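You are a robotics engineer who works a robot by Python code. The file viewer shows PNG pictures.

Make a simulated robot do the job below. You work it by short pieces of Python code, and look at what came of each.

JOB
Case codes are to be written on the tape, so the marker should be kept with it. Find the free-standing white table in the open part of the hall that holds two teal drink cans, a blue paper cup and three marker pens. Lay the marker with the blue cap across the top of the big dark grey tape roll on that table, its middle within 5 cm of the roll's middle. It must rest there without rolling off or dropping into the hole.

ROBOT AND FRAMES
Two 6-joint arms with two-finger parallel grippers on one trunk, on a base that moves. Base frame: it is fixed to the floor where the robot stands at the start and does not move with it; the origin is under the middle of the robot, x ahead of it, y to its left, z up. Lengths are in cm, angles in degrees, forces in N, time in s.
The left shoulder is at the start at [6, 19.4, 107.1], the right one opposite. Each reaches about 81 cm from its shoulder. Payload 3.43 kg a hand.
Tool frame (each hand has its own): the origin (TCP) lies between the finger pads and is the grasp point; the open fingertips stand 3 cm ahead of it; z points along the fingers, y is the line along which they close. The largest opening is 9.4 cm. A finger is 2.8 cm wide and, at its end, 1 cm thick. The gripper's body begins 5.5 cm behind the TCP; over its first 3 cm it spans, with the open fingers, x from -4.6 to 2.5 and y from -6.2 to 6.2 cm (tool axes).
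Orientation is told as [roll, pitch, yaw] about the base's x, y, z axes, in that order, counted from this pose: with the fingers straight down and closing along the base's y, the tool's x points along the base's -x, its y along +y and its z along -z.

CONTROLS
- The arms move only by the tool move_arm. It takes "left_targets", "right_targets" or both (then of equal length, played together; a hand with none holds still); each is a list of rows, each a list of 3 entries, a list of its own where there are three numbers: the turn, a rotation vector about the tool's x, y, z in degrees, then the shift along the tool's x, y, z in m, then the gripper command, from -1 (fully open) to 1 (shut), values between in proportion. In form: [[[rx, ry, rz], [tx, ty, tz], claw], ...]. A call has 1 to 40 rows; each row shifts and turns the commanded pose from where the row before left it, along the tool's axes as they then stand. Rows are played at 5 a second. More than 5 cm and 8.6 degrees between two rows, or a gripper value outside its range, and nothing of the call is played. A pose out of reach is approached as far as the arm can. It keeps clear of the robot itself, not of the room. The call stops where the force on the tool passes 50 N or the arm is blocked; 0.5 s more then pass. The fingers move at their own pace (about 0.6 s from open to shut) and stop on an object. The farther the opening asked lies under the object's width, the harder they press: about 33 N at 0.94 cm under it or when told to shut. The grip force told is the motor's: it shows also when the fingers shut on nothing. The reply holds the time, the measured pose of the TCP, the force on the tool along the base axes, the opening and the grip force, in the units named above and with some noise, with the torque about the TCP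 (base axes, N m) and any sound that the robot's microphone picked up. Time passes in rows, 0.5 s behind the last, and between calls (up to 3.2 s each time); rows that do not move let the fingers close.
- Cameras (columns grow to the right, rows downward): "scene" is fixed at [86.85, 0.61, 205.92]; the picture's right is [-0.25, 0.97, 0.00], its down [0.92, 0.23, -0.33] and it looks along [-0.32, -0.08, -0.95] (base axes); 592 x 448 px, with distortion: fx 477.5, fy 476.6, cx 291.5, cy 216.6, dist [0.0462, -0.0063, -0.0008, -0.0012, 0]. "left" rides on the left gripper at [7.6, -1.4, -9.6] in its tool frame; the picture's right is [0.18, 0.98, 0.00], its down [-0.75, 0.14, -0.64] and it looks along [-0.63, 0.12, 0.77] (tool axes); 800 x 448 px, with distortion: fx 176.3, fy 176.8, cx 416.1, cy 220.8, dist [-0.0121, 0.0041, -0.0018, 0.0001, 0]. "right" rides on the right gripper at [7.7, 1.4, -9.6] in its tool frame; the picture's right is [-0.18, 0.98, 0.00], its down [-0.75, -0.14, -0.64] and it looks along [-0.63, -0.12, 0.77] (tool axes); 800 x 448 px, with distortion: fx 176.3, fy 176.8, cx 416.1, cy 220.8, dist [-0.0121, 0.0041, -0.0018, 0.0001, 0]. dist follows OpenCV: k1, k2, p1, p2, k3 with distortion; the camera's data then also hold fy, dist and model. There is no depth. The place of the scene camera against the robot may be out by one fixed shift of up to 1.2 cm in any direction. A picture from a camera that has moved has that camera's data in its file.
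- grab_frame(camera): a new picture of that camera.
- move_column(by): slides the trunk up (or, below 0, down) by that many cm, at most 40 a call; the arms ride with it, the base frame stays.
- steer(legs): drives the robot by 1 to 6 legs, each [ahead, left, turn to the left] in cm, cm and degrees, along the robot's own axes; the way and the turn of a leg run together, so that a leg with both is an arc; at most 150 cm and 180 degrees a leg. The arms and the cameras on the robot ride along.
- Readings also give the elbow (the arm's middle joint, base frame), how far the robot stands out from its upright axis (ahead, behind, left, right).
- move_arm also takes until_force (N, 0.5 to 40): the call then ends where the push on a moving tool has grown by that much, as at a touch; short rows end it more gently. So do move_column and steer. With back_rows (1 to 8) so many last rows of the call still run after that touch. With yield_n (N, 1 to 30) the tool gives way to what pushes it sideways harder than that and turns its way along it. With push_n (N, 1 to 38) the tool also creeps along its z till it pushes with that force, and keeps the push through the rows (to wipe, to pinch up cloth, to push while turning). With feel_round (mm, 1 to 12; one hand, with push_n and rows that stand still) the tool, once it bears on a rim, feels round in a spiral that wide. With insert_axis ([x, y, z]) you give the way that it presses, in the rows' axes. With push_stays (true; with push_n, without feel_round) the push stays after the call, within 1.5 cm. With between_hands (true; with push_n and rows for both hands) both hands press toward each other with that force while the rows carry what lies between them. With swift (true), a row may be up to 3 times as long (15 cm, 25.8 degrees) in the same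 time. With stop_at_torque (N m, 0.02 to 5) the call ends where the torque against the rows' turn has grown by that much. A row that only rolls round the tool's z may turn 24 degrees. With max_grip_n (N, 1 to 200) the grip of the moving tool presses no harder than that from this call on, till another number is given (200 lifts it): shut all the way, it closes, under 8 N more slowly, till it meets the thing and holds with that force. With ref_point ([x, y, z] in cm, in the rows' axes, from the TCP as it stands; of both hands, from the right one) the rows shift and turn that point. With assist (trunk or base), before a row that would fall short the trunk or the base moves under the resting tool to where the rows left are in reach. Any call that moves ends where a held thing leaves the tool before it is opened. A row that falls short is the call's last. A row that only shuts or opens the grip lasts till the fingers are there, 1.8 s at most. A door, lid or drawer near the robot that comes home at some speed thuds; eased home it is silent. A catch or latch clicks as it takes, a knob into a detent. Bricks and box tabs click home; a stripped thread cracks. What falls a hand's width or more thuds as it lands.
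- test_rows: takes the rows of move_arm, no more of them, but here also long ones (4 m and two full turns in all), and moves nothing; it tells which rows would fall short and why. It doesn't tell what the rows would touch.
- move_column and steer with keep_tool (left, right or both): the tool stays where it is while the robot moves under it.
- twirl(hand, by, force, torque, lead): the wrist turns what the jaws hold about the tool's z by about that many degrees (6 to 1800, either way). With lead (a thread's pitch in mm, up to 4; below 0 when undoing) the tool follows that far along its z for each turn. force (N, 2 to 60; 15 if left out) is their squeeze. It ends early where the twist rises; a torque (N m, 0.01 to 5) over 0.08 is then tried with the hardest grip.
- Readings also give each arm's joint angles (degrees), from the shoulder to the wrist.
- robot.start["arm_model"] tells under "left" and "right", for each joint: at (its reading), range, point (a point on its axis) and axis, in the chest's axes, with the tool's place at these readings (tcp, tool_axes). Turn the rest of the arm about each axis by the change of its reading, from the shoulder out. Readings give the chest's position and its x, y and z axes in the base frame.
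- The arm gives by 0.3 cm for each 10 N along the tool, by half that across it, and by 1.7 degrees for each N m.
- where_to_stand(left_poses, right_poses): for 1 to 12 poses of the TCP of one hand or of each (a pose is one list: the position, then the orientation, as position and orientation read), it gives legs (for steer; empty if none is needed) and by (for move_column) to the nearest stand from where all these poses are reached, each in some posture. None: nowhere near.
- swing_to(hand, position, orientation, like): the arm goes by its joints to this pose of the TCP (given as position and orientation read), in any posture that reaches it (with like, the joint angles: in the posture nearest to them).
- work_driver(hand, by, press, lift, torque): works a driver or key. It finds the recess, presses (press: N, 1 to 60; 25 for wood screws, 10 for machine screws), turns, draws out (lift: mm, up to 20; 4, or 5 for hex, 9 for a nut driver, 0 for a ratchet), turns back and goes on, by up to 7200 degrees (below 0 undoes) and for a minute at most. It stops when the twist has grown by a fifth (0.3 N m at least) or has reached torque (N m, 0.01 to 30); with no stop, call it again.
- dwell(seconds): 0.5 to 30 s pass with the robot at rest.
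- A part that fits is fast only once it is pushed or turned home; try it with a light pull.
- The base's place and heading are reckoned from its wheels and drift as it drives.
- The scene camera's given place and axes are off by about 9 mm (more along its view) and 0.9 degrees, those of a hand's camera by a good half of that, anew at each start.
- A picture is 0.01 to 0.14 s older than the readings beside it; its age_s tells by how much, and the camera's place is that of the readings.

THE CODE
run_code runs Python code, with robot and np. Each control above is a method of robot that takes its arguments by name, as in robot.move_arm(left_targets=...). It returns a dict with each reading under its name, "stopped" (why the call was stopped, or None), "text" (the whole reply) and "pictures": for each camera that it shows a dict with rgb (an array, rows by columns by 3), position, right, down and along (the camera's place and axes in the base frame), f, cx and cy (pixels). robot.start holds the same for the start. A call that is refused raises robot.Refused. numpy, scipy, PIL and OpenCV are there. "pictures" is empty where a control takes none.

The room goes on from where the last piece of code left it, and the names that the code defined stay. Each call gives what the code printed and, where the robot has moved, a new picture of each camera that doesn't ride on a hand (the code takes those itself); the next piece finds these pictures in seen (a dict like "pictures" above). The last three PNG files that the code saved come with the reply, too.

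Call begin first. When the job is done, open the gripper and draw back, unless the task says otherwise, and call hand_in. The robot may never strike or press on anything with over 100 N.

Request:
begin()

```text
The code runs in /workdir/runs/start0.
time_s: 0.0
left_position: [29.15, 32.61, 126.25]
left_orientation: [-0.1, 0.0, 0.1]
left_ft_force: [0.3, -0.7, -0.5]
left_wrist_torque: [0.0, 0.01, 0.0]
left_width: 9.4
left_finger_force: 0.0
left_joint angles: [-3.0, -12.4, 0.0, 89.0, -20.6, 103.6, -1.9]
left_elbow: [2.7, 30.34, 136.74]
right_position: [36.88, -30.71, 124.13]
right_orientation: [0.0, 0.1, -0.1]
right_ft_force: [-0.5, 0.5, 0.3]
right_wrist_torque: [0.0, 0.01, -0.02]
right_width: 9.43
right_finger_force: 0.1
right_joint angles: [-4.2, 0.1, 0.0, 82.2, -20.2, 98.7, 1.3]
right_elbow: [9.34, -30.4, 137.37]
trunk travel left (down, up): [-50.0, 9.0]
robot x, y, heading: [0.02, -0.09, 0.0]
stands out: [41.5, 30.4, 38.8, 36.9]
chest position: [-0.05, 0.08, 107.1]
chest axes: [[1.0, 0.0, 0.0003], [0.0, 1.0, 0.0], [-0.0003, 0.0, 1.0]]
at 0 s; pictures: scene
```

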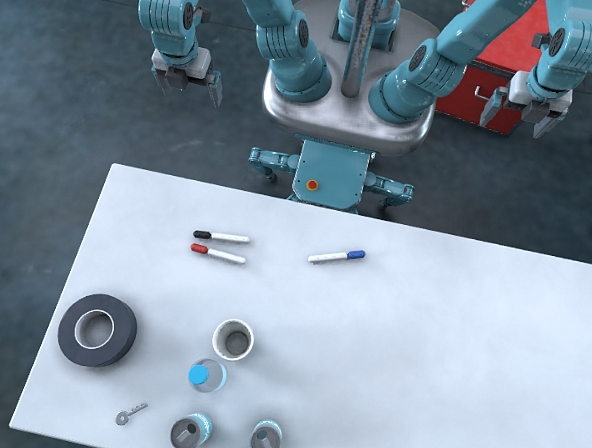

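```python
import numpy as np, cv2
from PIL import Image
print(robot.start.keys())
print(robot.start['arm_model'])
def save(p,name,scale=1,crop=None):
    im=p['rgb']
    if crop: im=im[crop[1]:crop[3],crop[0]:crop[2]]
    im=Image.fromarray(im)
    if scale!=1: im=im.resize((int(im.width*scale),int(im.height*scale)),Image.BICUBIC)
    im.save(name)
P={}
for c in ['scene','left','right']:
    r=robot.grab_frame(camera=c)
    P[c]=r['pictures'][c]
    print(c,{k:v for k,v in P[c].items() if k!='rgb'})
save(P['scene'],'s.png',2.5)
save(P['left'],'l.png',1.5)
save(P['right'],'r.png',1.5)
```

```text
dict_keys(['stopped', 'text', 'time_s', 'left_position', 'left_orientation', 'left_ft_force', 'left_wrist_torque', 'left_width', 'left_finger_force', 'left_joint angles', 'left_elbow', 'right_position', 'right_orientation', 'right_ft_force', 'right_wrist_torque', 'right_width', 'right_finger_force', 'right_joint angles', 'right_elbow', 'trunk travel left (down, up)', 'robot x, y, heading', 'stands out', 'chest position', 'chest axes', 'pictures', 'arm_model'])
{'left': {'at': [-3.0, -12.44, 0.0, 89.03, -20.64, 103.6, -1.85], 'range': [[-129.0, 129.0], [-84.0, 118.0], [0.0, 0.0], [2.0, 147.0], [-164.0, 164.0], [-115.0, 115.0], [-172.0, 172.0]], 'point': [[6.02, 14.08, -14.68], [6.03, 19.44, 0.0], [3.97, 22.74, 8.73], [2.6, 30.53, 29.87], [10.53, 32.03, 35.17], [29.12, 32.63, 39.67], [29.12, 32.63, 32.67]], 'axis': [[0.0003, 0.3429, 0.9394], [0.0522, 0.9381, -0.3424], [0.0, 0.0, 0.0], [0.0522, 0.9381, -0.3424], [-0.9715, -0.0317, -0.235], [-0.0327, 0.9995, 0.0003], [0.0002, -0.0003, 1.0]], 'slides': [False, False, False, False, False, False, False], 'tcp': [29.12, 32.64, 19.17], 'tool_axes': [[-1.0, -0.0003, 0.0002], [-0.0003, 1.0, 0.0003], [-0.0002, 0.0003, -1.0]]}, 'right': {'at':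 [-4.22, 0.11, 0.0, 82.2, -20.22, 98.66, 1.32], 'range': [[-129.0, 129.0], [-84.0, 118.0], [0.0, 0.0], [2.0, 147.0], [-164.0, 164.0], [-115.0, 115.0], [-172.0, 172.0]], 'point': [[6.02, -14.08, -14.68], [6.03, -19.44, 0.0], [6.05, -22.71, 8.98], [9.59, -30.12, 30.01], [18.02, -31.13, 34.61], [36.94, -30.7, 37.49], [36.93, -30.7, 30.49]], 'axis': [[-0.0003, 0.3429, -0.9394], [-0.0734, 0.9368, 0.342], [0.0, 0.0, 0.0], [-0.0734, 0.9368, 0.342], [0.9884, 0.0226, 0.1504], [-0.0229, 0.9997, 0.0003], [-0.0003, 0.0003, -1.0]], 'slides': [False, False, False, False, False, False, False], 'tcp': [36.93, -30.7, 16.99], 'tool_axes': [[-1.0, 0.0002, 0.0003], [0.0002, 1.0, 0.0003], [-0.0003, 0.0003, -1.0]]}}
scene {'position': array([ 86.85,   0.61, 205.92]), 'right': array([-0.2465,  0.9692,  0.    ]), 'down': array([ 0.9165,  0.2331, -0.3252]), 'along': array([-0.3152, -0.0801, -0.9456]), 'f': 477.5, 'cx': 291.5, 'cy': 216.6, 'fy': 476.6, 'dist': array([ 0.0462, -0.0063, -0.0008, -0.0012,  0.    ]), 'model': 'radial', 'age_s': 0.079}
left {'position': array([ 21.33,  31.18, 135.85]), 'right': array([-1.855e-01,  9.826e-01,  8.000e-04]), 'down': array([0.7535, 0.1418, 0.642 ]), 'along': array([ 0.6307,  0.1197, -0.7668]), 'f': 176.3, 'cx': 416.1, 'cy': 220.8, 'fy': 176.8, 'dist': array([-0.0121,  0.0041, -0.0018,  0.0001,  0.    ]), 'model': 'radial', 'age_s': 0.091}
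right {'position': array([ 29.14, -29.38, 133.87]), 'right': array([1.858e-01, 9.826e-01, 9.000e-04]), 'down': array([ 0.7527, -0.1429,  0.6427]), 'along': array([ 0.6316, -0.1187, -0.7662]), 'f': 176.3, 'cx': 416.1, 'cy': 220.8, 'fy': 176.8, 'dist': array([-0.0121,  0.0041, -0.0018,  0.0001,  0.    ]), 'model': 'radial', 'age_s': 0.084}
at 0 s; pictures: s.png, l.png, r.png
```

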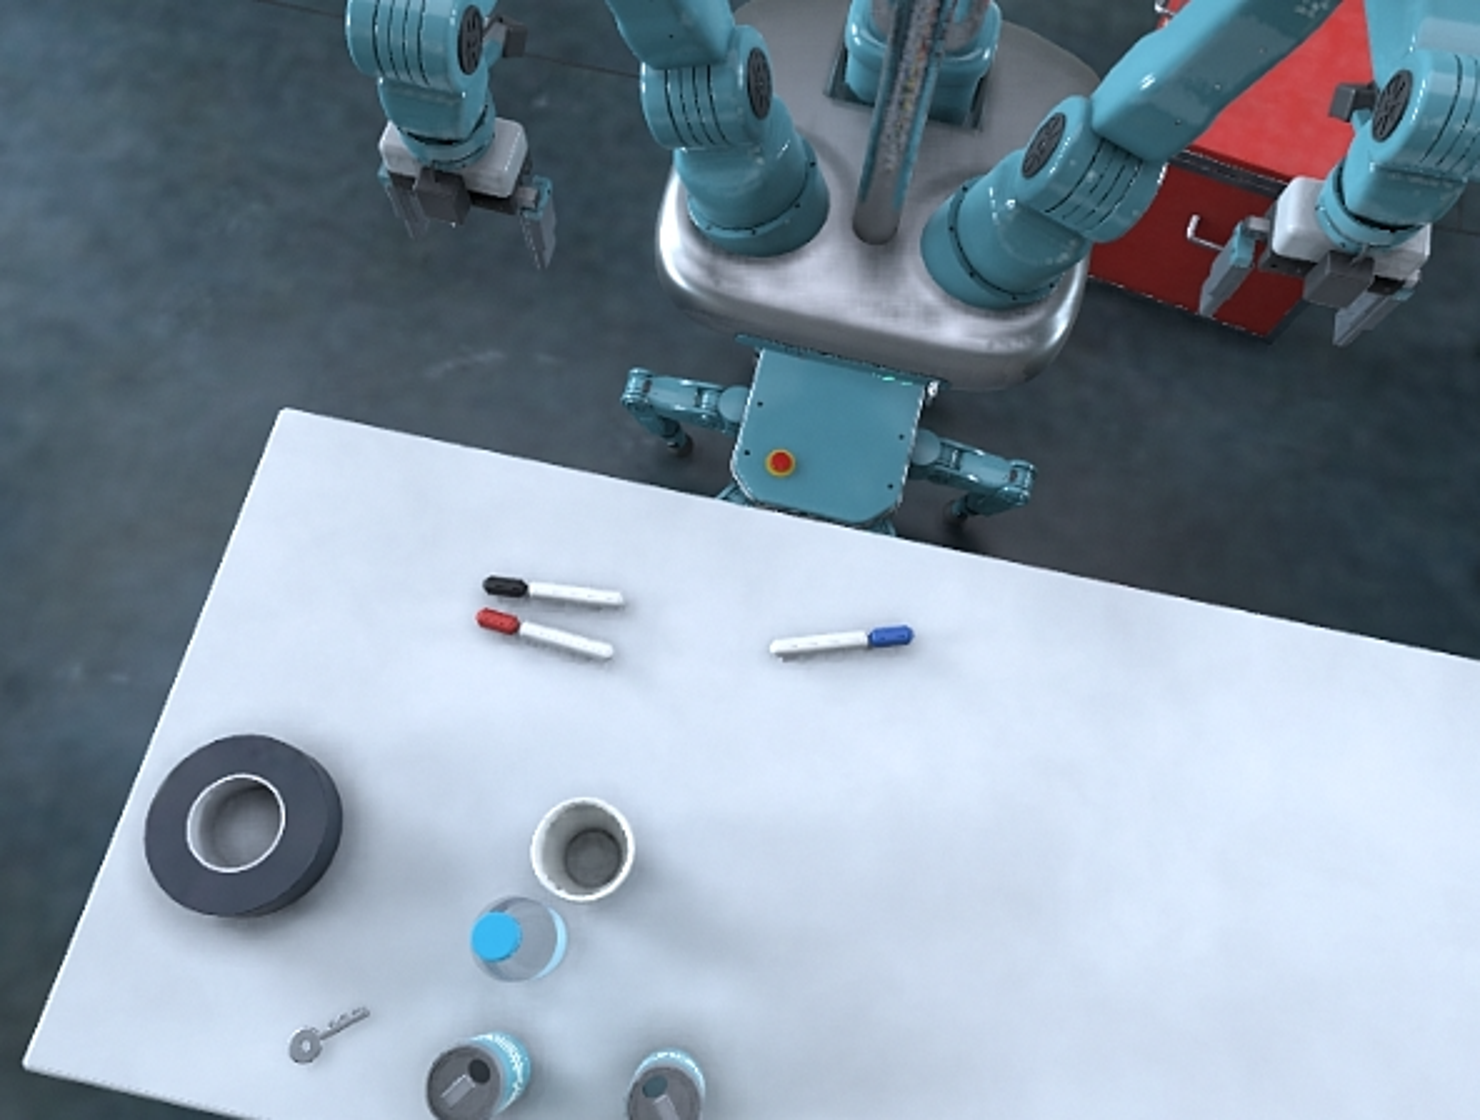

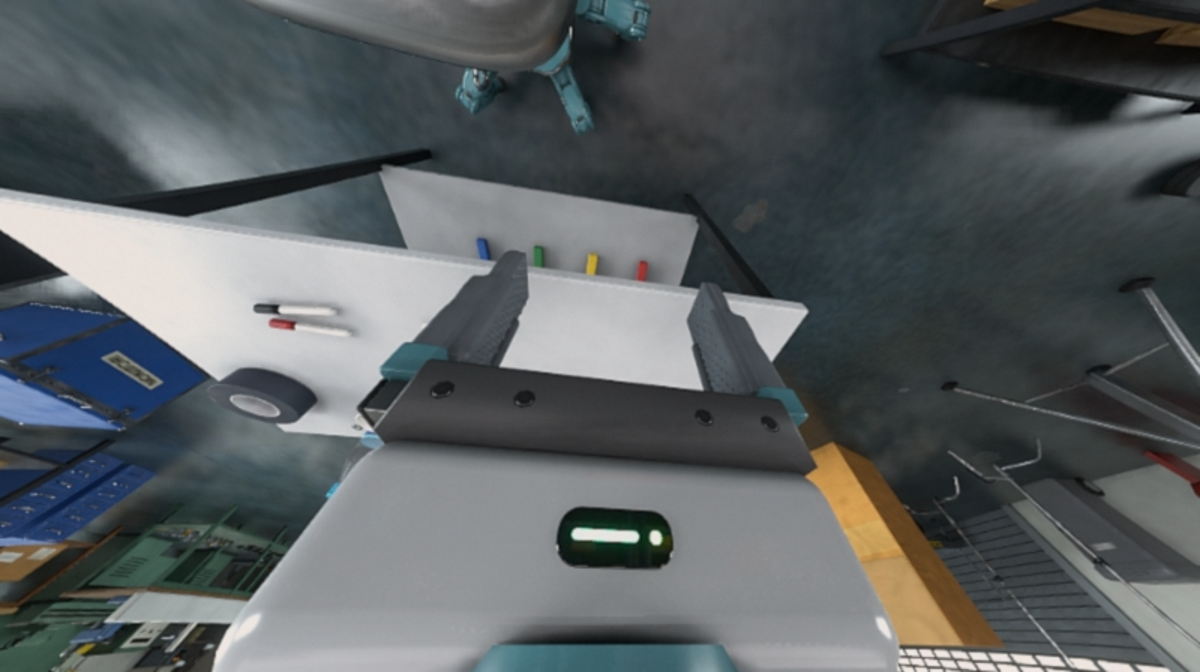

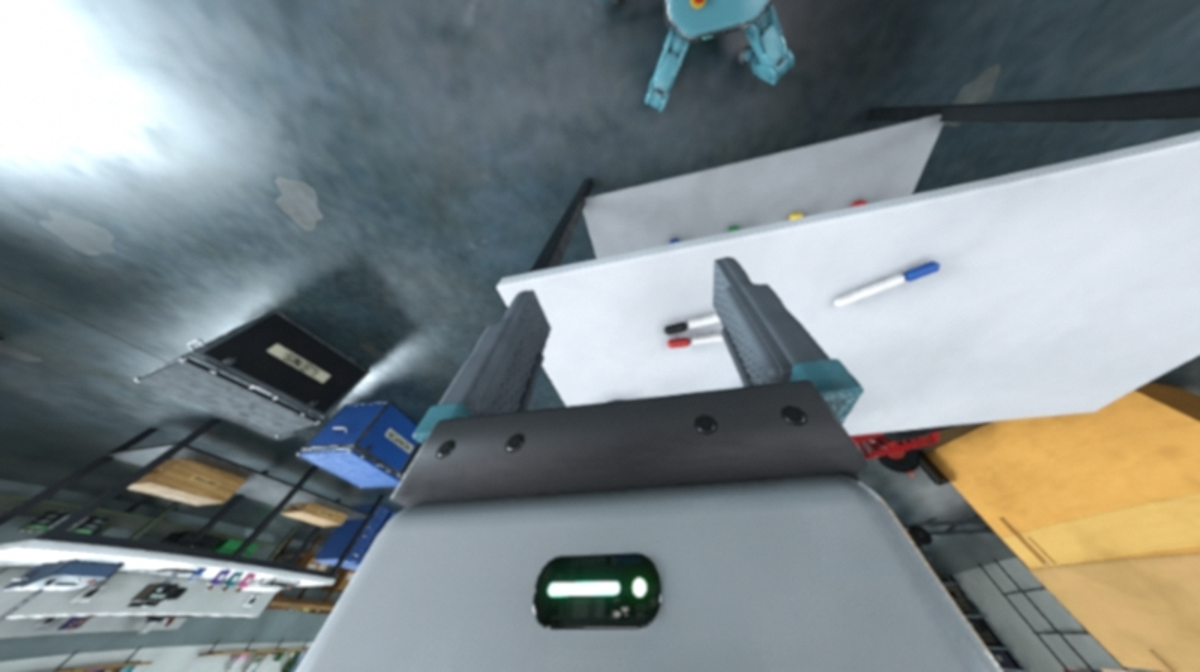

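```python
from scipy.spatial.transform import Rotation as Rot
def Kof(p): return np.array([[p['f'],0,p['cx']],[0,p.get('fy',p['f']),p['cy']],[0,0,1.]])
def ray(p,u,v):
    n=cv2.undistortPoints(np.array([[[u,v]]],float),Kof(p),np.array(p['dist'],float))[0,0]
    d=p['right']*n[0]+p['down']*n[1]+p['along']
    return np.array(p['position'],float),d/np.linalg.norm(d)
def proj(p,X):
    X=np.atleast_2d(X)-p['position']
    c=np.stack([X@p['right'],X@p['down'],X@p['along']],1)
    uv,_=cv2.projectPoints(c,np.zeros(3),np.zeros(3),Kof(p),np.array(p['dist'],float))
    return uv[:,0]
def tri(rs):
    A=np.zeros((3,3));b=np.zeros(3)
    for o,d in rs:
        M=np.eye(3)-np.outer(d,d);A+=M;b+=M@o
    X=np.linalg.solve(A,b)
    return X,[round(float(np.linalg.norm(np.cross(X-o,d))),2) for o,d in rs]
def onz(p,u,v,z):
    o,d=ray(p,u,v);return o+d*(z-o[2])/d[2]
S,L,R=P['scene'],P['left'],P['right']
def s_(u,v): return ray(S,(u+.5)/2.5-.5,(v+.5)/2.5-.5)
def l_(u,v): return ray(L,(u+.5)/1.5-.5,(v+.5)/1.5-.5)
def r_(u,v): return ray(R,(u+.5)/1.5-.5,(v+.5)/1.5-.5)
np.set_printoptions(precision=2,suppress=True)
print('blue tail',tri([s_(770,650),r_(835,303)]))
print('blue cap',tri([s_(914,634),r_(939,266)]))
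print('black cap',tri([s_(483,585),r_(665,330),l_(254,308)]))
print('red cap',tri([s_(477,617),r_(668,344),l_(269,323)]))
print('corner',tri([s_(282,409),r_(498,282)]))
print('roll',tri([s_(236,823),l_(254,405)]))
save(S,'s.png',5,(150,290,330,448))
```

```text
blue tail (array([59.54, -1.35, 98.37]), [1.19, 1.19])
blue cap (array([54.92, 10.94, 99.03]), [1.01, 1.01])
black cap (array([ 60.38, -28.93,  97.42]), [1.2, 1.12, 0.26])
red cap (array([ 63.64, -28.55,  97.55]), [1.1, 0.97, 0.3])
corner (array([ 47.21, -55.62,  94.24]), [0.92, 0.92])
roll (array([ 87.05, -42.38, 101.03]), [0.41, 0.41])
at 0 s; pictures: s.png
```

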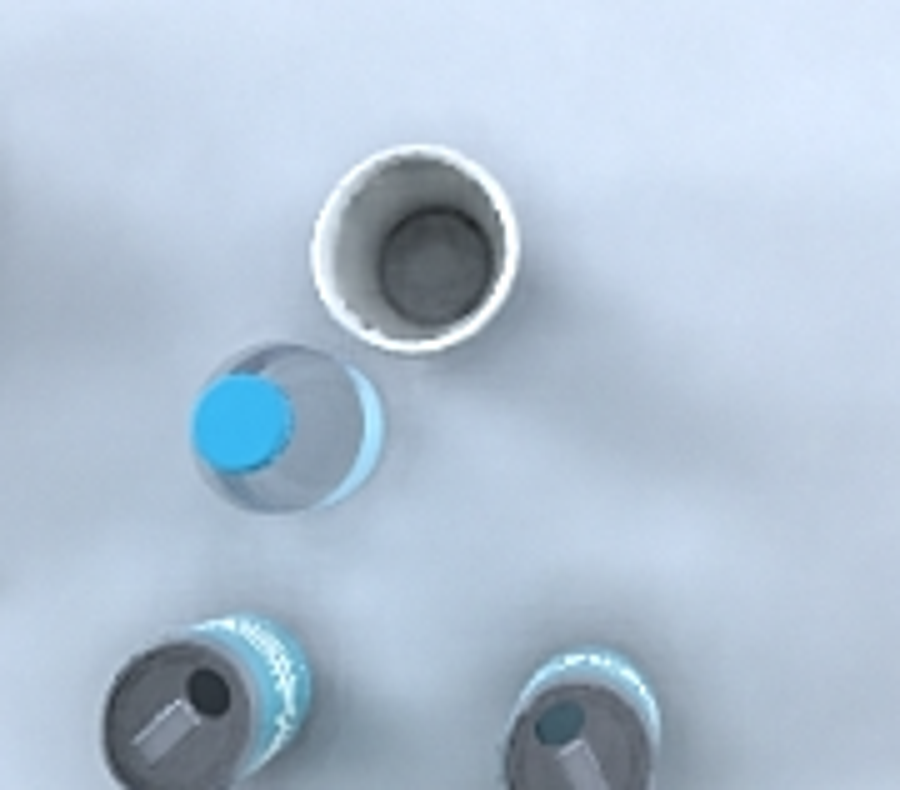

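```python
def sp(u,v,z): return onz(S,(u+.5)/2.5-.5,(v+.5)/2.5-.5,z)
for n,uv,z in [('c1',(282,409),96),('c2',(24,1066),96),('edge',(1478,658),96),('roll',(236,823),101),('rollL',(146,830),101),('holeL',(188,823),101),('holeR',(285,823),101),('cup',(583,848),106),('bottle',(496,936),116),('can1',(464,1085),108),('can2',(665,1100),108),('key',(305,1044),96),('bt',(770,650),97),('bc',(914,634),97)]:
    print(n,sp(*uv,z))
R0=np.diag([-1.,1,-1])
def Rof(o): return Rot.from_euler('xyz',o,degrees=True).as_matrix()@R0
def oof(Rm): return Rot.from_matrix(Rm@R0.T).as_euler('xyz',degrees=True)
last=robot.grab_frame(camera='right')
claw={'left':-1,'right':-1}
def pose(h,r=None):
    r=r or last
    return np.array(r[h+'_position'],float),Rof(r[h+'_orientation'])
def rows_to(p0,Ra,p1,Rb,c,step=3.0,ang=6.0,n=None):
    rv=Rot.from_matrix(Ra.T@Rb).as_rotvec()
    if n is None: n=max(1,int(np.ceil(np.linalg.norm(p1-p0)/step)),int(np.ceil(np.degrees(np.linalg.norm(rv))/ang)))
    rows=[];Rc=Ra.copy()
    for i in range(n):
        t=Rc.T@((p1-p0)/n)/100
        rows.append([list(map(float,np.degrees(rv/n))),list(map(float,t)),float(c)])
        Rc=Rc@Rot.from_rotvec(rv/n).as_matrix()
    return rows
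def brief(r,h='right'):
    print('t',r['time_s'],'stopped',r['stopped'],'pos',r[h+'_position'],'ori',r[h+'_orientation'],'F',r[h+'_ft_force'],'w',r[h+'_width'],'gf',r[h+'_finger_force'],'J',r[h+'_joint angles'],'elb',r[h+'_elbow'])
def go(h,p,o,step=3.0,ang=6.0,test=False,**kw):
    global last
    p0,Ra=pose(h)
    rows=rows_to(p0,Ra,np.array(p,float),Rof(o),claw[h],step,ang)
    if test:
        return robot.test_rows(**{h+'_targets':rows})['text']
    last=robot.move_arm(**{h+'_targets':rows},**kw);brief(last,h);return last
def shot(h,name=None,scale=1.5,crop=None):
    global last
    last=robot.grab_frame(camera=h);p=last['pictures'][h]
    if name: save(p,name,scale,crop)
    return p
print(go('right',[57,4,118],[0,0,-69],test=True))
print(go('right',[55,-20,125],[0,-30,0],test=True))
print(robot.where_to_stand(right_poses=[[87,-42,104,0,0,-69],[87,-42,114,0,0,-69]])['text'])
```

```text
c1 [ 47.56 -55.74  96.  ]
c2 [109.26 -53.99  96.  ]
edge [44.14 61.51 96.  ]
roll [ 86.79 -42.73 101.  ]
rollL [ 89.12 -49.8  101.  ]
holeL [ 87.75 -46.63 101.  ]
holeR [ 85.81 -38.73 101.  ]
cup [ 81.93 -12.88 106.  ]
bottle [ 89.73 -15.77 116.  ]
can1 [100.48 -16.24 108.  ]
can2 [ 97.85  -1.5  108.  ]
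key [102.34 -32.24  96.  ]
bt [59.96 -2.31 97.  ]
bc [55.12 10.43 97.  ]
Traceback (most recent call last):
  File "code3", line 36, in <module>
    print(go('right',[57,4,118],[0,0,-69],test=True))
          ~~^^^^^^^^^^^^^^^^^^^^^^^^^^^^^^^^^^^^^^^^
  File "code3", line 26, in go
    p0,Ra=pose(h)
          ~~~~^^^
  File "code3", line 12, in pose
    return np.array(r[h+'_position'],float),Rof(r[h+'_orientation'])
                    ~^^^^^^^^^^^^^^^
KeyError: 'right_position'
at 0 s; pictures: none, as the robot has not moved
```

```python
last=robot.start
def shot(h,name=None,scale=1.5,crop=None):
    p=robot.grab_frame(camera=h)['pictures'][h]
    if name: save(p,name,scale,crop)
    return p
print(go('right',[57,4,118],[0,0,-69],test=True))
print(go('right',[55,-20,125],[0,-30,0],test=True))
print(robot.where_to_stand(right_poses=[[87,-42,104,0,0,-69],[87,-42,114,0,0,-69]])['text'])
```

```text
right hand would fall short: row 12, 13, 14 (row 12: joint 5 at its end (1 is at the shoulder); short by 0.4 cm and 1.0 degrees; no clear posture reaches the last pose from here; it does with the base 20.0 cm ahead and 0.0 to the left; it does with the tool turned by [11.0, -28.0, 0.0] degrees about the base axes; with assist the robot looks for a place from which the rows are in reach)
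every row is in reach
legs: [[37.5, -67.5, 0.0], [0.0, 0.0, 60.0]]
by: 0.0
at 0 s; pictures: scene
```

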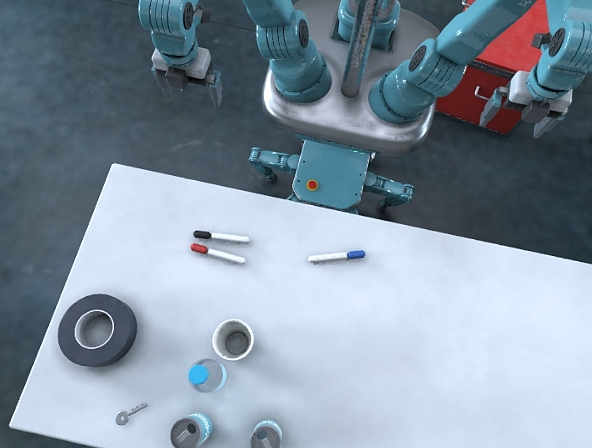

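```python
def ortho(p,z,xr,yr,res):
    xs=np.arange(xr[1],xr[0],-res);ys=np.arange(yr[1],yr[0],-res)
    X,Y=np.meshgrid(xs,ys,indexing='ij')
    Pn=np.stack([X,Y,np.full_like(X,z)],-1).reshape(-1,3).astype(float)
    Q=Pn-p['position'];c=np.stack([Q@p['right'],Q@p['down'],Q@p['along']],1)
    zc=np.maximum(c[:,2],1e-3);x=c[:,0]/zc;y=c[:,1]/zc;r2=x*x+y*y
    k1,k2,p1,p2,k3=p['dist'];f=1+k1*r2+k2*r2*r2
    xd=x*f+2*p1*x*y+p2*(r2+2*x*x);yd=y*f+p1*(r2+2*y*y)+2*p2*x*y
    u=p['f']*xd+p['cx'];v=p['fy']*yd+p['cy']
    bad=(c[:,2]<=1e-2)|(r2>9);u[bad]=-10;v[bad]=-10
    im=cv2.remap(p['rgb'],u.reshape(X.shape).astype(np.float32),v.reshape(X.shape).astype(np.float32),cv2.INTER_CUBIC)
    return im
def grid(im,xr,yr,res,g):
    im=im.copy()
    for x in np.arange(np.ceil(xr[0]/g)*g,xr[1],g):
        r=int(round((xr[1]-x)/res));cv2.line(im,(0,r),(im.shape[1],r),(255,255,0),1);cv2.putText(im,'x%g'%x,(2,r-2),0,0.4,(255,0,0),1)
    for y in np.arange(np.ceil(yr[0]/g)*g,yr[1],g):
        c=int(round((yr[1]-y)/res));cv2.line(im,(c,0),(c,im.shape[0]),(255,255,0),1);cv2.putText(im,'y%g'%y,(c+2,12),0,0.4,(255,0,0),1)
    return im
xr,yr=(-80,220),(-260,160)
Image.fromarray(grid(ortho(R,0,xr,yr,0.4),xr,yr,0.4,50)).save('a.png')
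Image.fromarray(grid(ortho(L,0,xr,yr,0.4),xr,yr,0.4,50)).save('b.png')
xr,yr=(-80,140),(-150,130)
Image.fromarray(grid(ortho(S,0,xr,yr,0.3),xr,yr,0.3,25)).save('c.png')
```

```text
at 0 s; pictures: a.png, b.png, c.png
```

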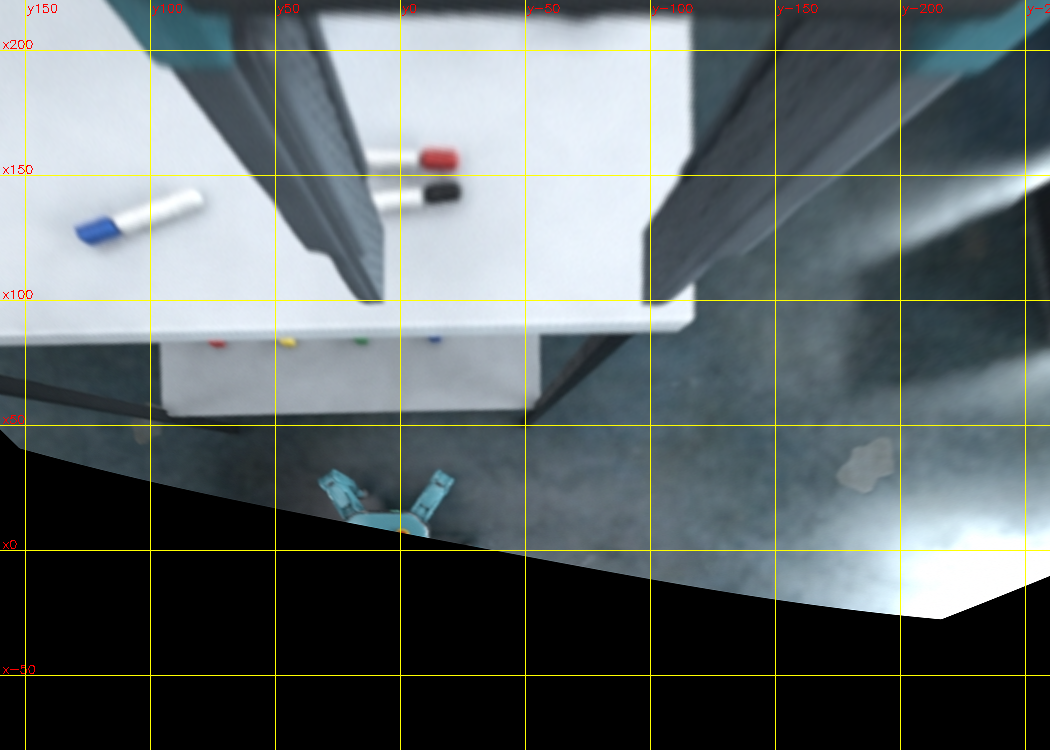

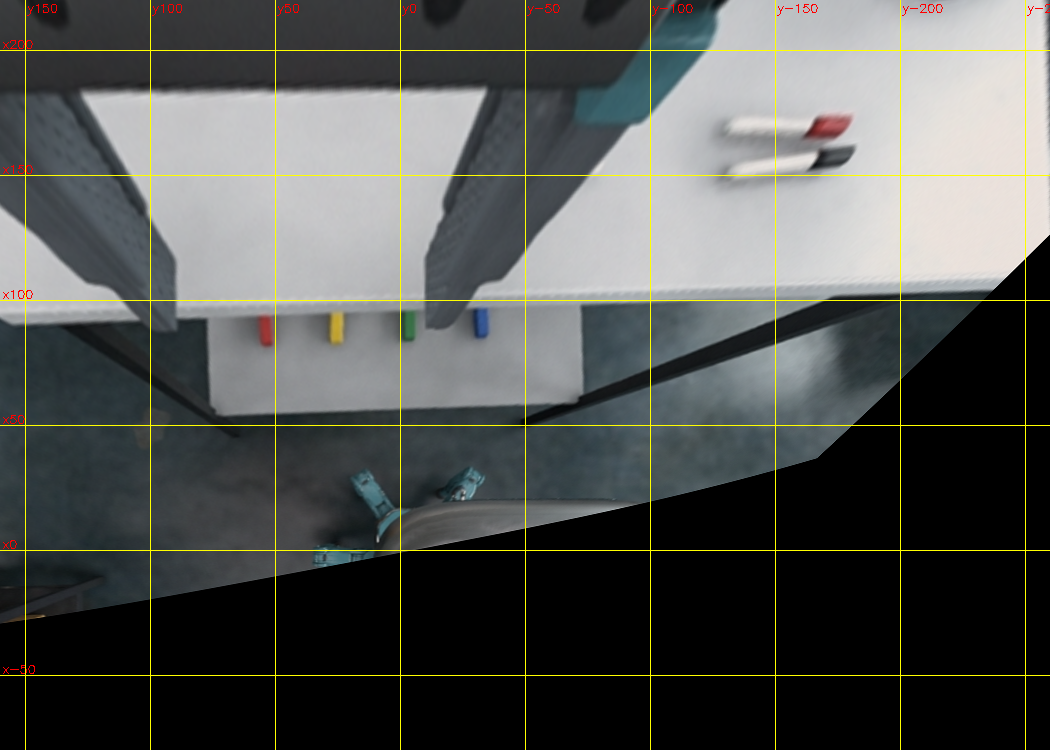

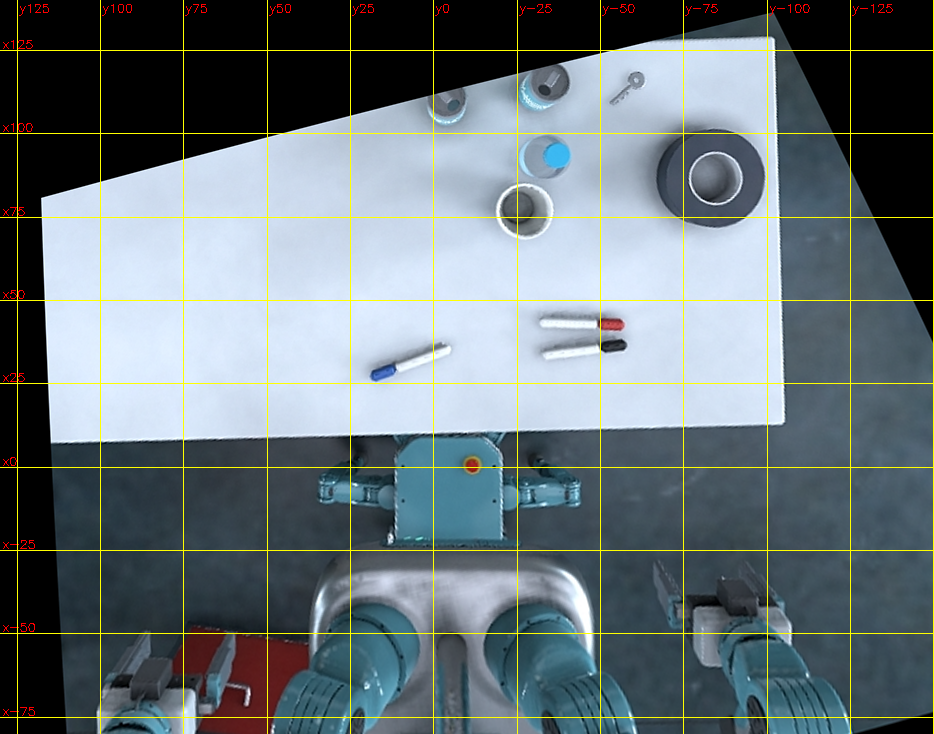

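```python
go('right',[52,-24,122],[0,-30,0])
V1=shot('right','r.png',2)
```

```text
t 1.8 stopped None pos [52.1, -23.96, 121.84] ori [-0.1, -30.2, 0.1] F [0.3, -0.6, -0.6] w 9.43 gf 0.0 J [-11.0, 8.5, 0.0, 86.4, -26.8, 59.8, 13.9] elb [14.09, -28.53, 136.83]
at 2 s; pictures: scene, r.png
```

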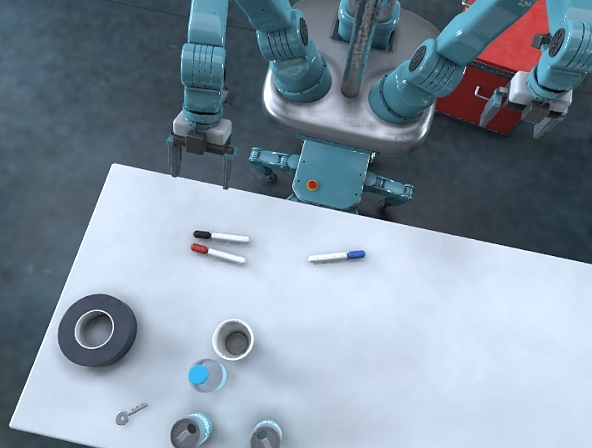

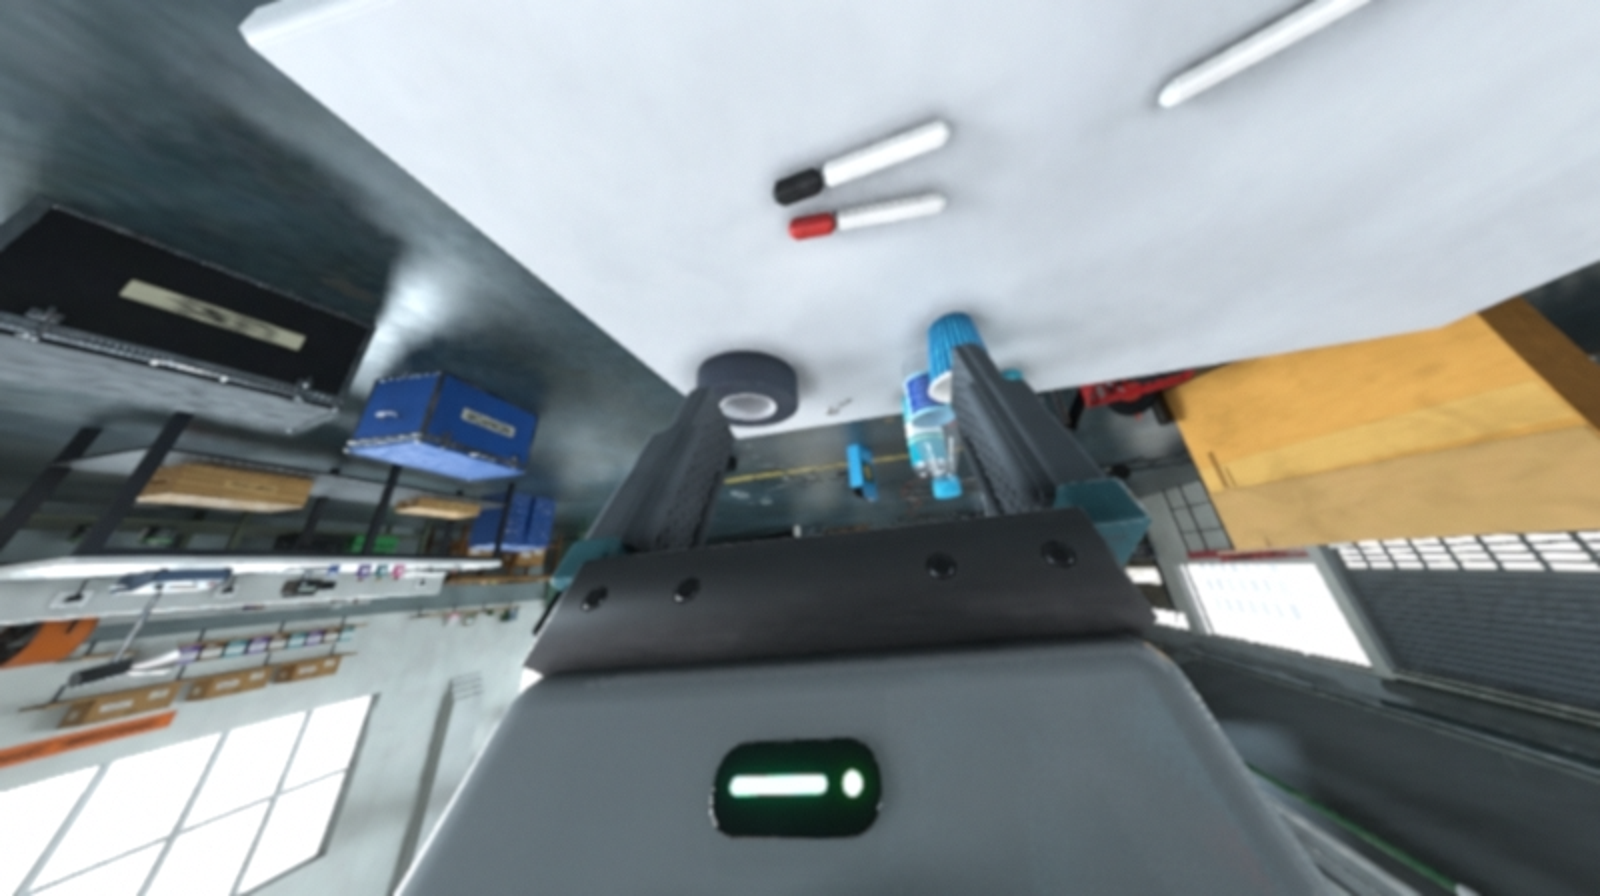

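```python
def v1(u,v): return ray(V1,(u+.5)/2-.5,(v+.5)/2-.5)
print('corner',tri([v1(243,28),r_(498,287)]))
print('black',tri([v1(774,191),r_(665,330),l_(254,308)]))
print('red',tri([v1(789,229),r_(668,344),l_(269,323)]))
print('blue tail',tri([v1(1160,101),r_(835,303)]))
print('roll',tri([v1(748,405),l_(254,405),s_(236,823)]))
def test_path(h,pts):
    p0,Ra=pose(h);rows=[]
    for p,o in pts:
        p=np.array(p,float);Rb=Rof(o)
        rows+=rows_to(p0,Ra,p,Rb,claw[h],4.9,8.5);p0,Ra=p,Rb
    return robot.test_rows(**{h+'_targets':rows})['text']
for yaw in (-69,111):
    print(yaw,test_path('left',[([56,5,110],[0,0,yaw]),([57,4,99],[0,0,yaw])]))
print(test_path('right',[([56,5,110],[0,0,-69]),([57,4,99],[0,0,-69])]))
```

```text
corner (array([ 46.51, -53.11,  96.61]), [0.41, 0.41])
black (array([ 59.45, -27.76,  97.97]), [0.24, 0.24, 0.02])
red (array([ 62.88, -27.52,  97.94]), [0.22, 0.26, 0.05])
blue tail (array([58.55, -0.6 , 98.86]), [0.07, 0.07])
roll (array([ 86.97, -41.74, 101.29]), [0.73, 0.19, 0.83])
-69 every row is in reach
111 every row is in reach
every row is in reach
at 2 s; pictures: scene
```

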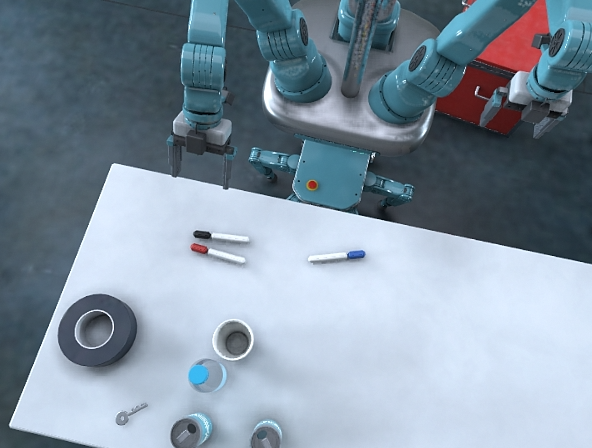

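```python
go('right',[40,-30,124],[0,-10,0])
go('left',[52,14,116],[0,0,-69])
A1=shot('left','a.png',2)
go('left',[56.5,5,110],[0,0,-69])
A2=shot('left','b.png',2)
```

```text
t 3.5 stopped None pos [39.93, -30.1, 124.18] ori [0.2, -9.9, 0.0] F [0.5, -0.4, -0.7] w 9.43 gf 0.0 J [-5.1, -1.0, 0.0, 84.4, -20.4, 88.0, 2.5] elb [8.66, -30.1, 137.51]
t 6.3 stopped None pos [51.84, 14.12, 115.98] ori [0.4, 0.4, -68.9] F [-1.2, 0.1, 0.2] w 9.4 gf 0.1 J [-18.5, 32.4, 0.0, 63.4, -19.4, 90.8, -49.6] elb [24.75, 21.88, 132.9]
t 8.5 stopped None pos [56.62, 4.44, 109.85] ori [-0.3, -0.2, -69.3] F [0.5, -0.5, 0.1] w 9.4 gf 0.1 J [-23.3, 50.7, 0.0, 47.6, -17.9, 90.0, -44.5] elb [30.69, 15.36, 127.21]
at 8 s; pictures: scene, a.png, b.png
```

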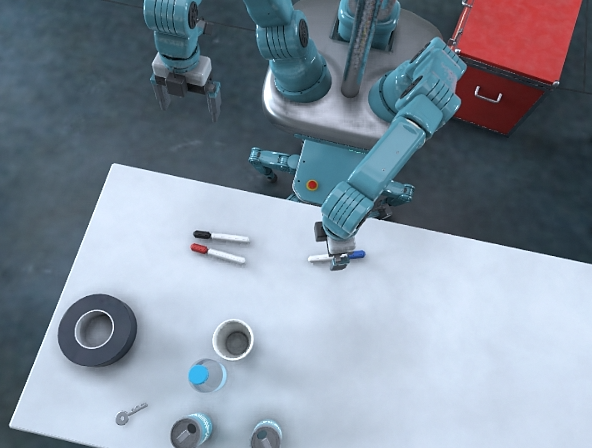

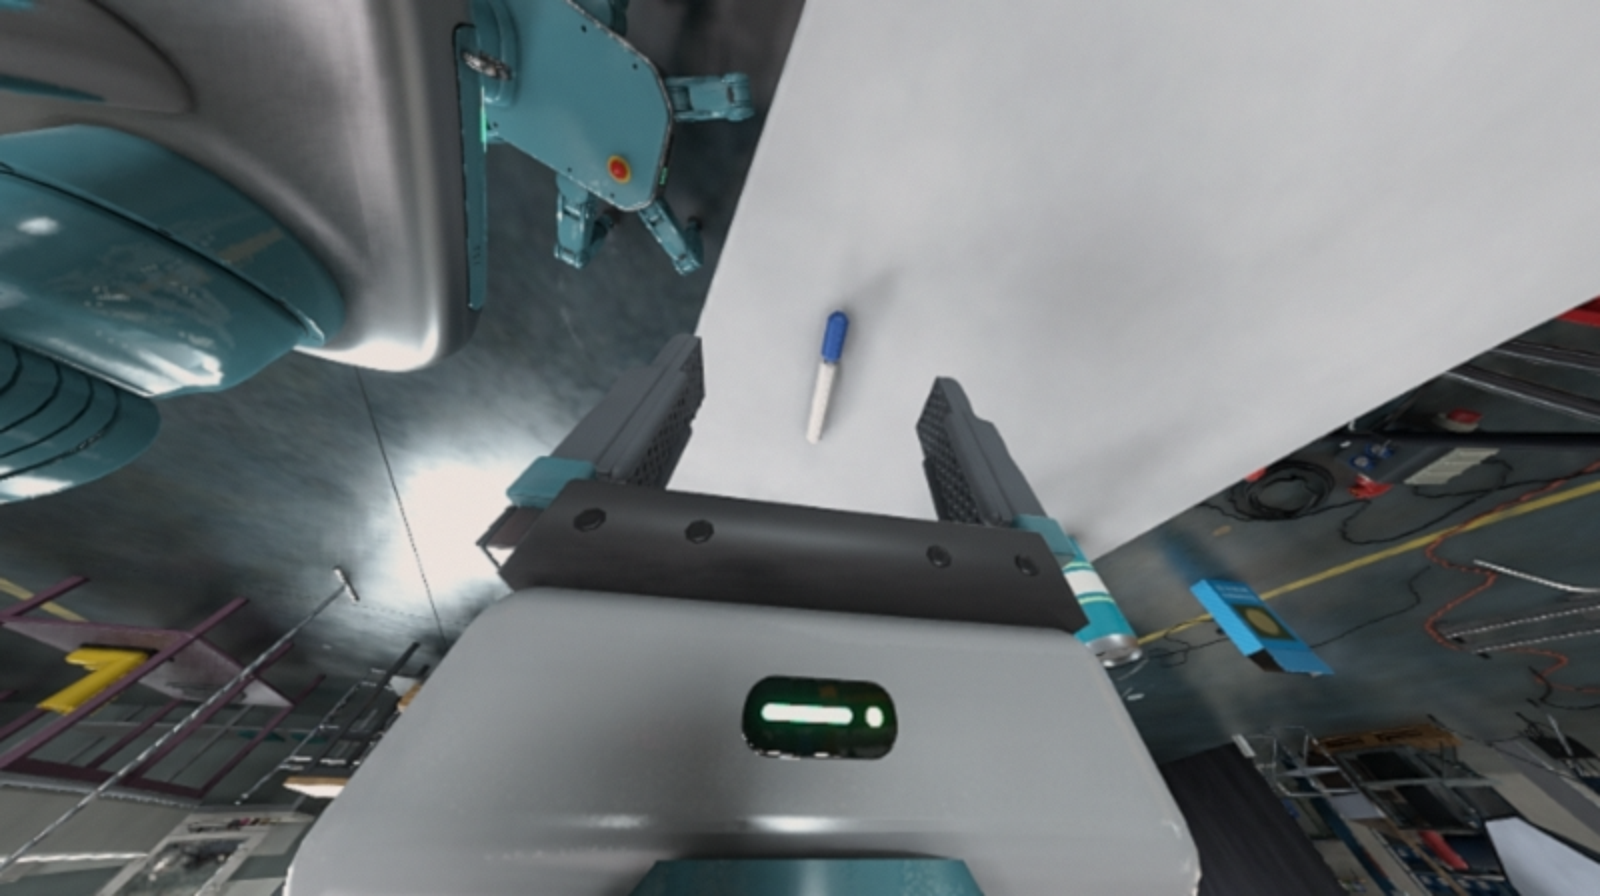

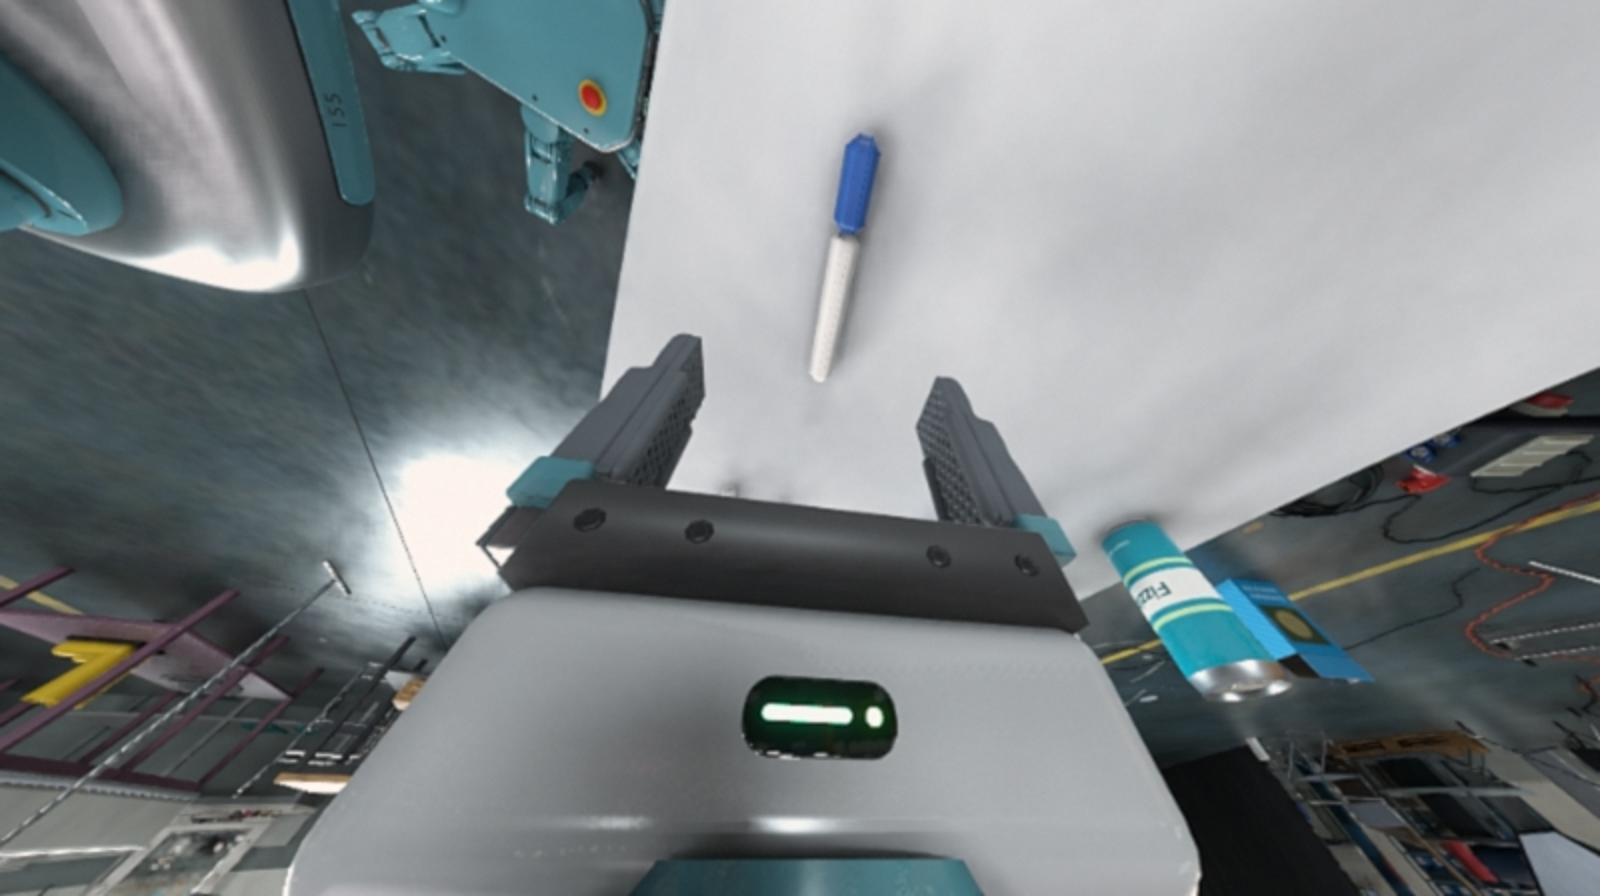

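```python
def rr(p,u,v,s=2): return ray(p,(u+.5)/s-.5,(v+.5)/s-.5)
print('cap',tri([rr(A1,839,312),rr(A2,865,135)]))
print('joint',tri([rr(A1,829,362),rr(A2,847,235)]))
print('tail',tri([rr(A1,813,441),rr(A2,818,380)]))
print('cap+',tri([rr(A1,839,312),rr(A2,865,135),r_(939,266)]))
print('tail+',tri([rr(A1,813,441),rr(A2,818,380),v1(1160,101),r_(835,303)]))
go('left',[56.5,5,105],[0,0,-69])
A3=shot('left','b.png',3,(250,0,600,300))
```

```text
cap (array([53.51, 12.21, 96.95]), [0.03, 0.03])
joint (array([54.97,  8.3 , 97.61]), [0.0, 0.0])
tail (array([58.16, -0.27, 97.51]), [0.07, 0.07])
cap+ (array([53.69, 12.26, 98.73]), [0.66, 0.31, 0.83])
tail+ (array([58.45, -0.11, 98.19]), [0.51, 0.52, 0.47, 0.55])
t 10.0 stopped None pos [56.5, 5.21, 105.2] ori [0.1, -0.2, -68.6] F [0.1, -0.2, 0.1] w 9.4 gf 0.1 J [-21.2, 48.8, 0.0, 60.1, -18.9, 79.0, -42.6] elb [30.75, 16.91, 127.8]
at 10 s; pictures: scene, b.png
```

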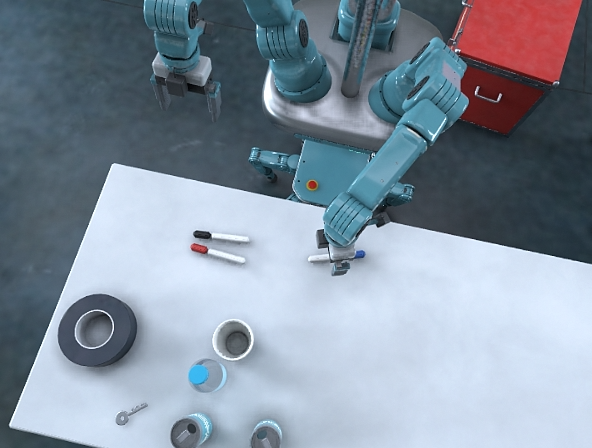

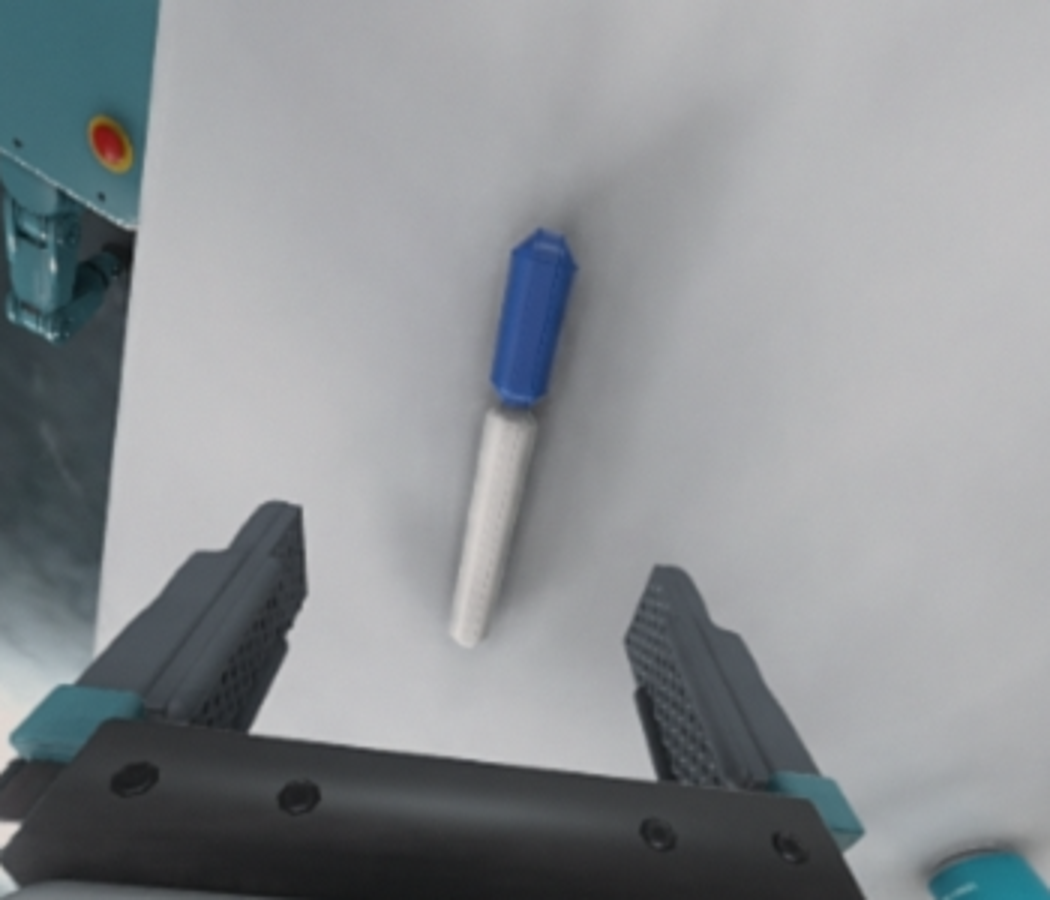

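```python
def a3(u,v): return ray(A3,(u+.5)/3-.5+250,(v+.5)/3-.5)
c=tri([rr(A1,839,312),rr(A2,865,135),a3(548,232)]);print(c)
j=tri([rr(A1,829,362),rr(A2,847,235),a3(516,406)]);print(j)
t=tri([rr(A1,813,441),rr(A2,818,380),a3(467,645)]);print(t)
mid=(c[0]+t[0])/2;print(mid,np.linalg.norm(c[0]-t[0]),np.degrees(np.arctan2(*(c[0]-t[0])[[1,0]])))
claw['left']=0.0
go('left',[mid[0],mid[1],102],[0,0,-69.5],step=1.0)
A4=shot('left','a.png',3,(250,0,600,300))
```

```text
(array([53.47, 12.23, 97.05]), [0.05, 0.05, 0.06])
(array([54.92,  8.37, 97.74]), [0.02, 0.07, 0.09])
(array([58.13, -0.23, 97.59]), [0.08, 0.07, 0.02])
[55.8   6.   97.32] 13.320370663322251 110.5036657165315
t 11.2 stopped None pos [55.73, 6.12, 102.11] ori [-0.3, 0.3, -69.6] F [0.2, 0.4, -0.4] w 4.63 gf 0.0 J [-19.7, 48.1, 0.0, 66.8, -19.7, 73.6, -42.8] elb [30.33, 17.65, 127.69]
at 11 s; pictures: scene, a.png
```

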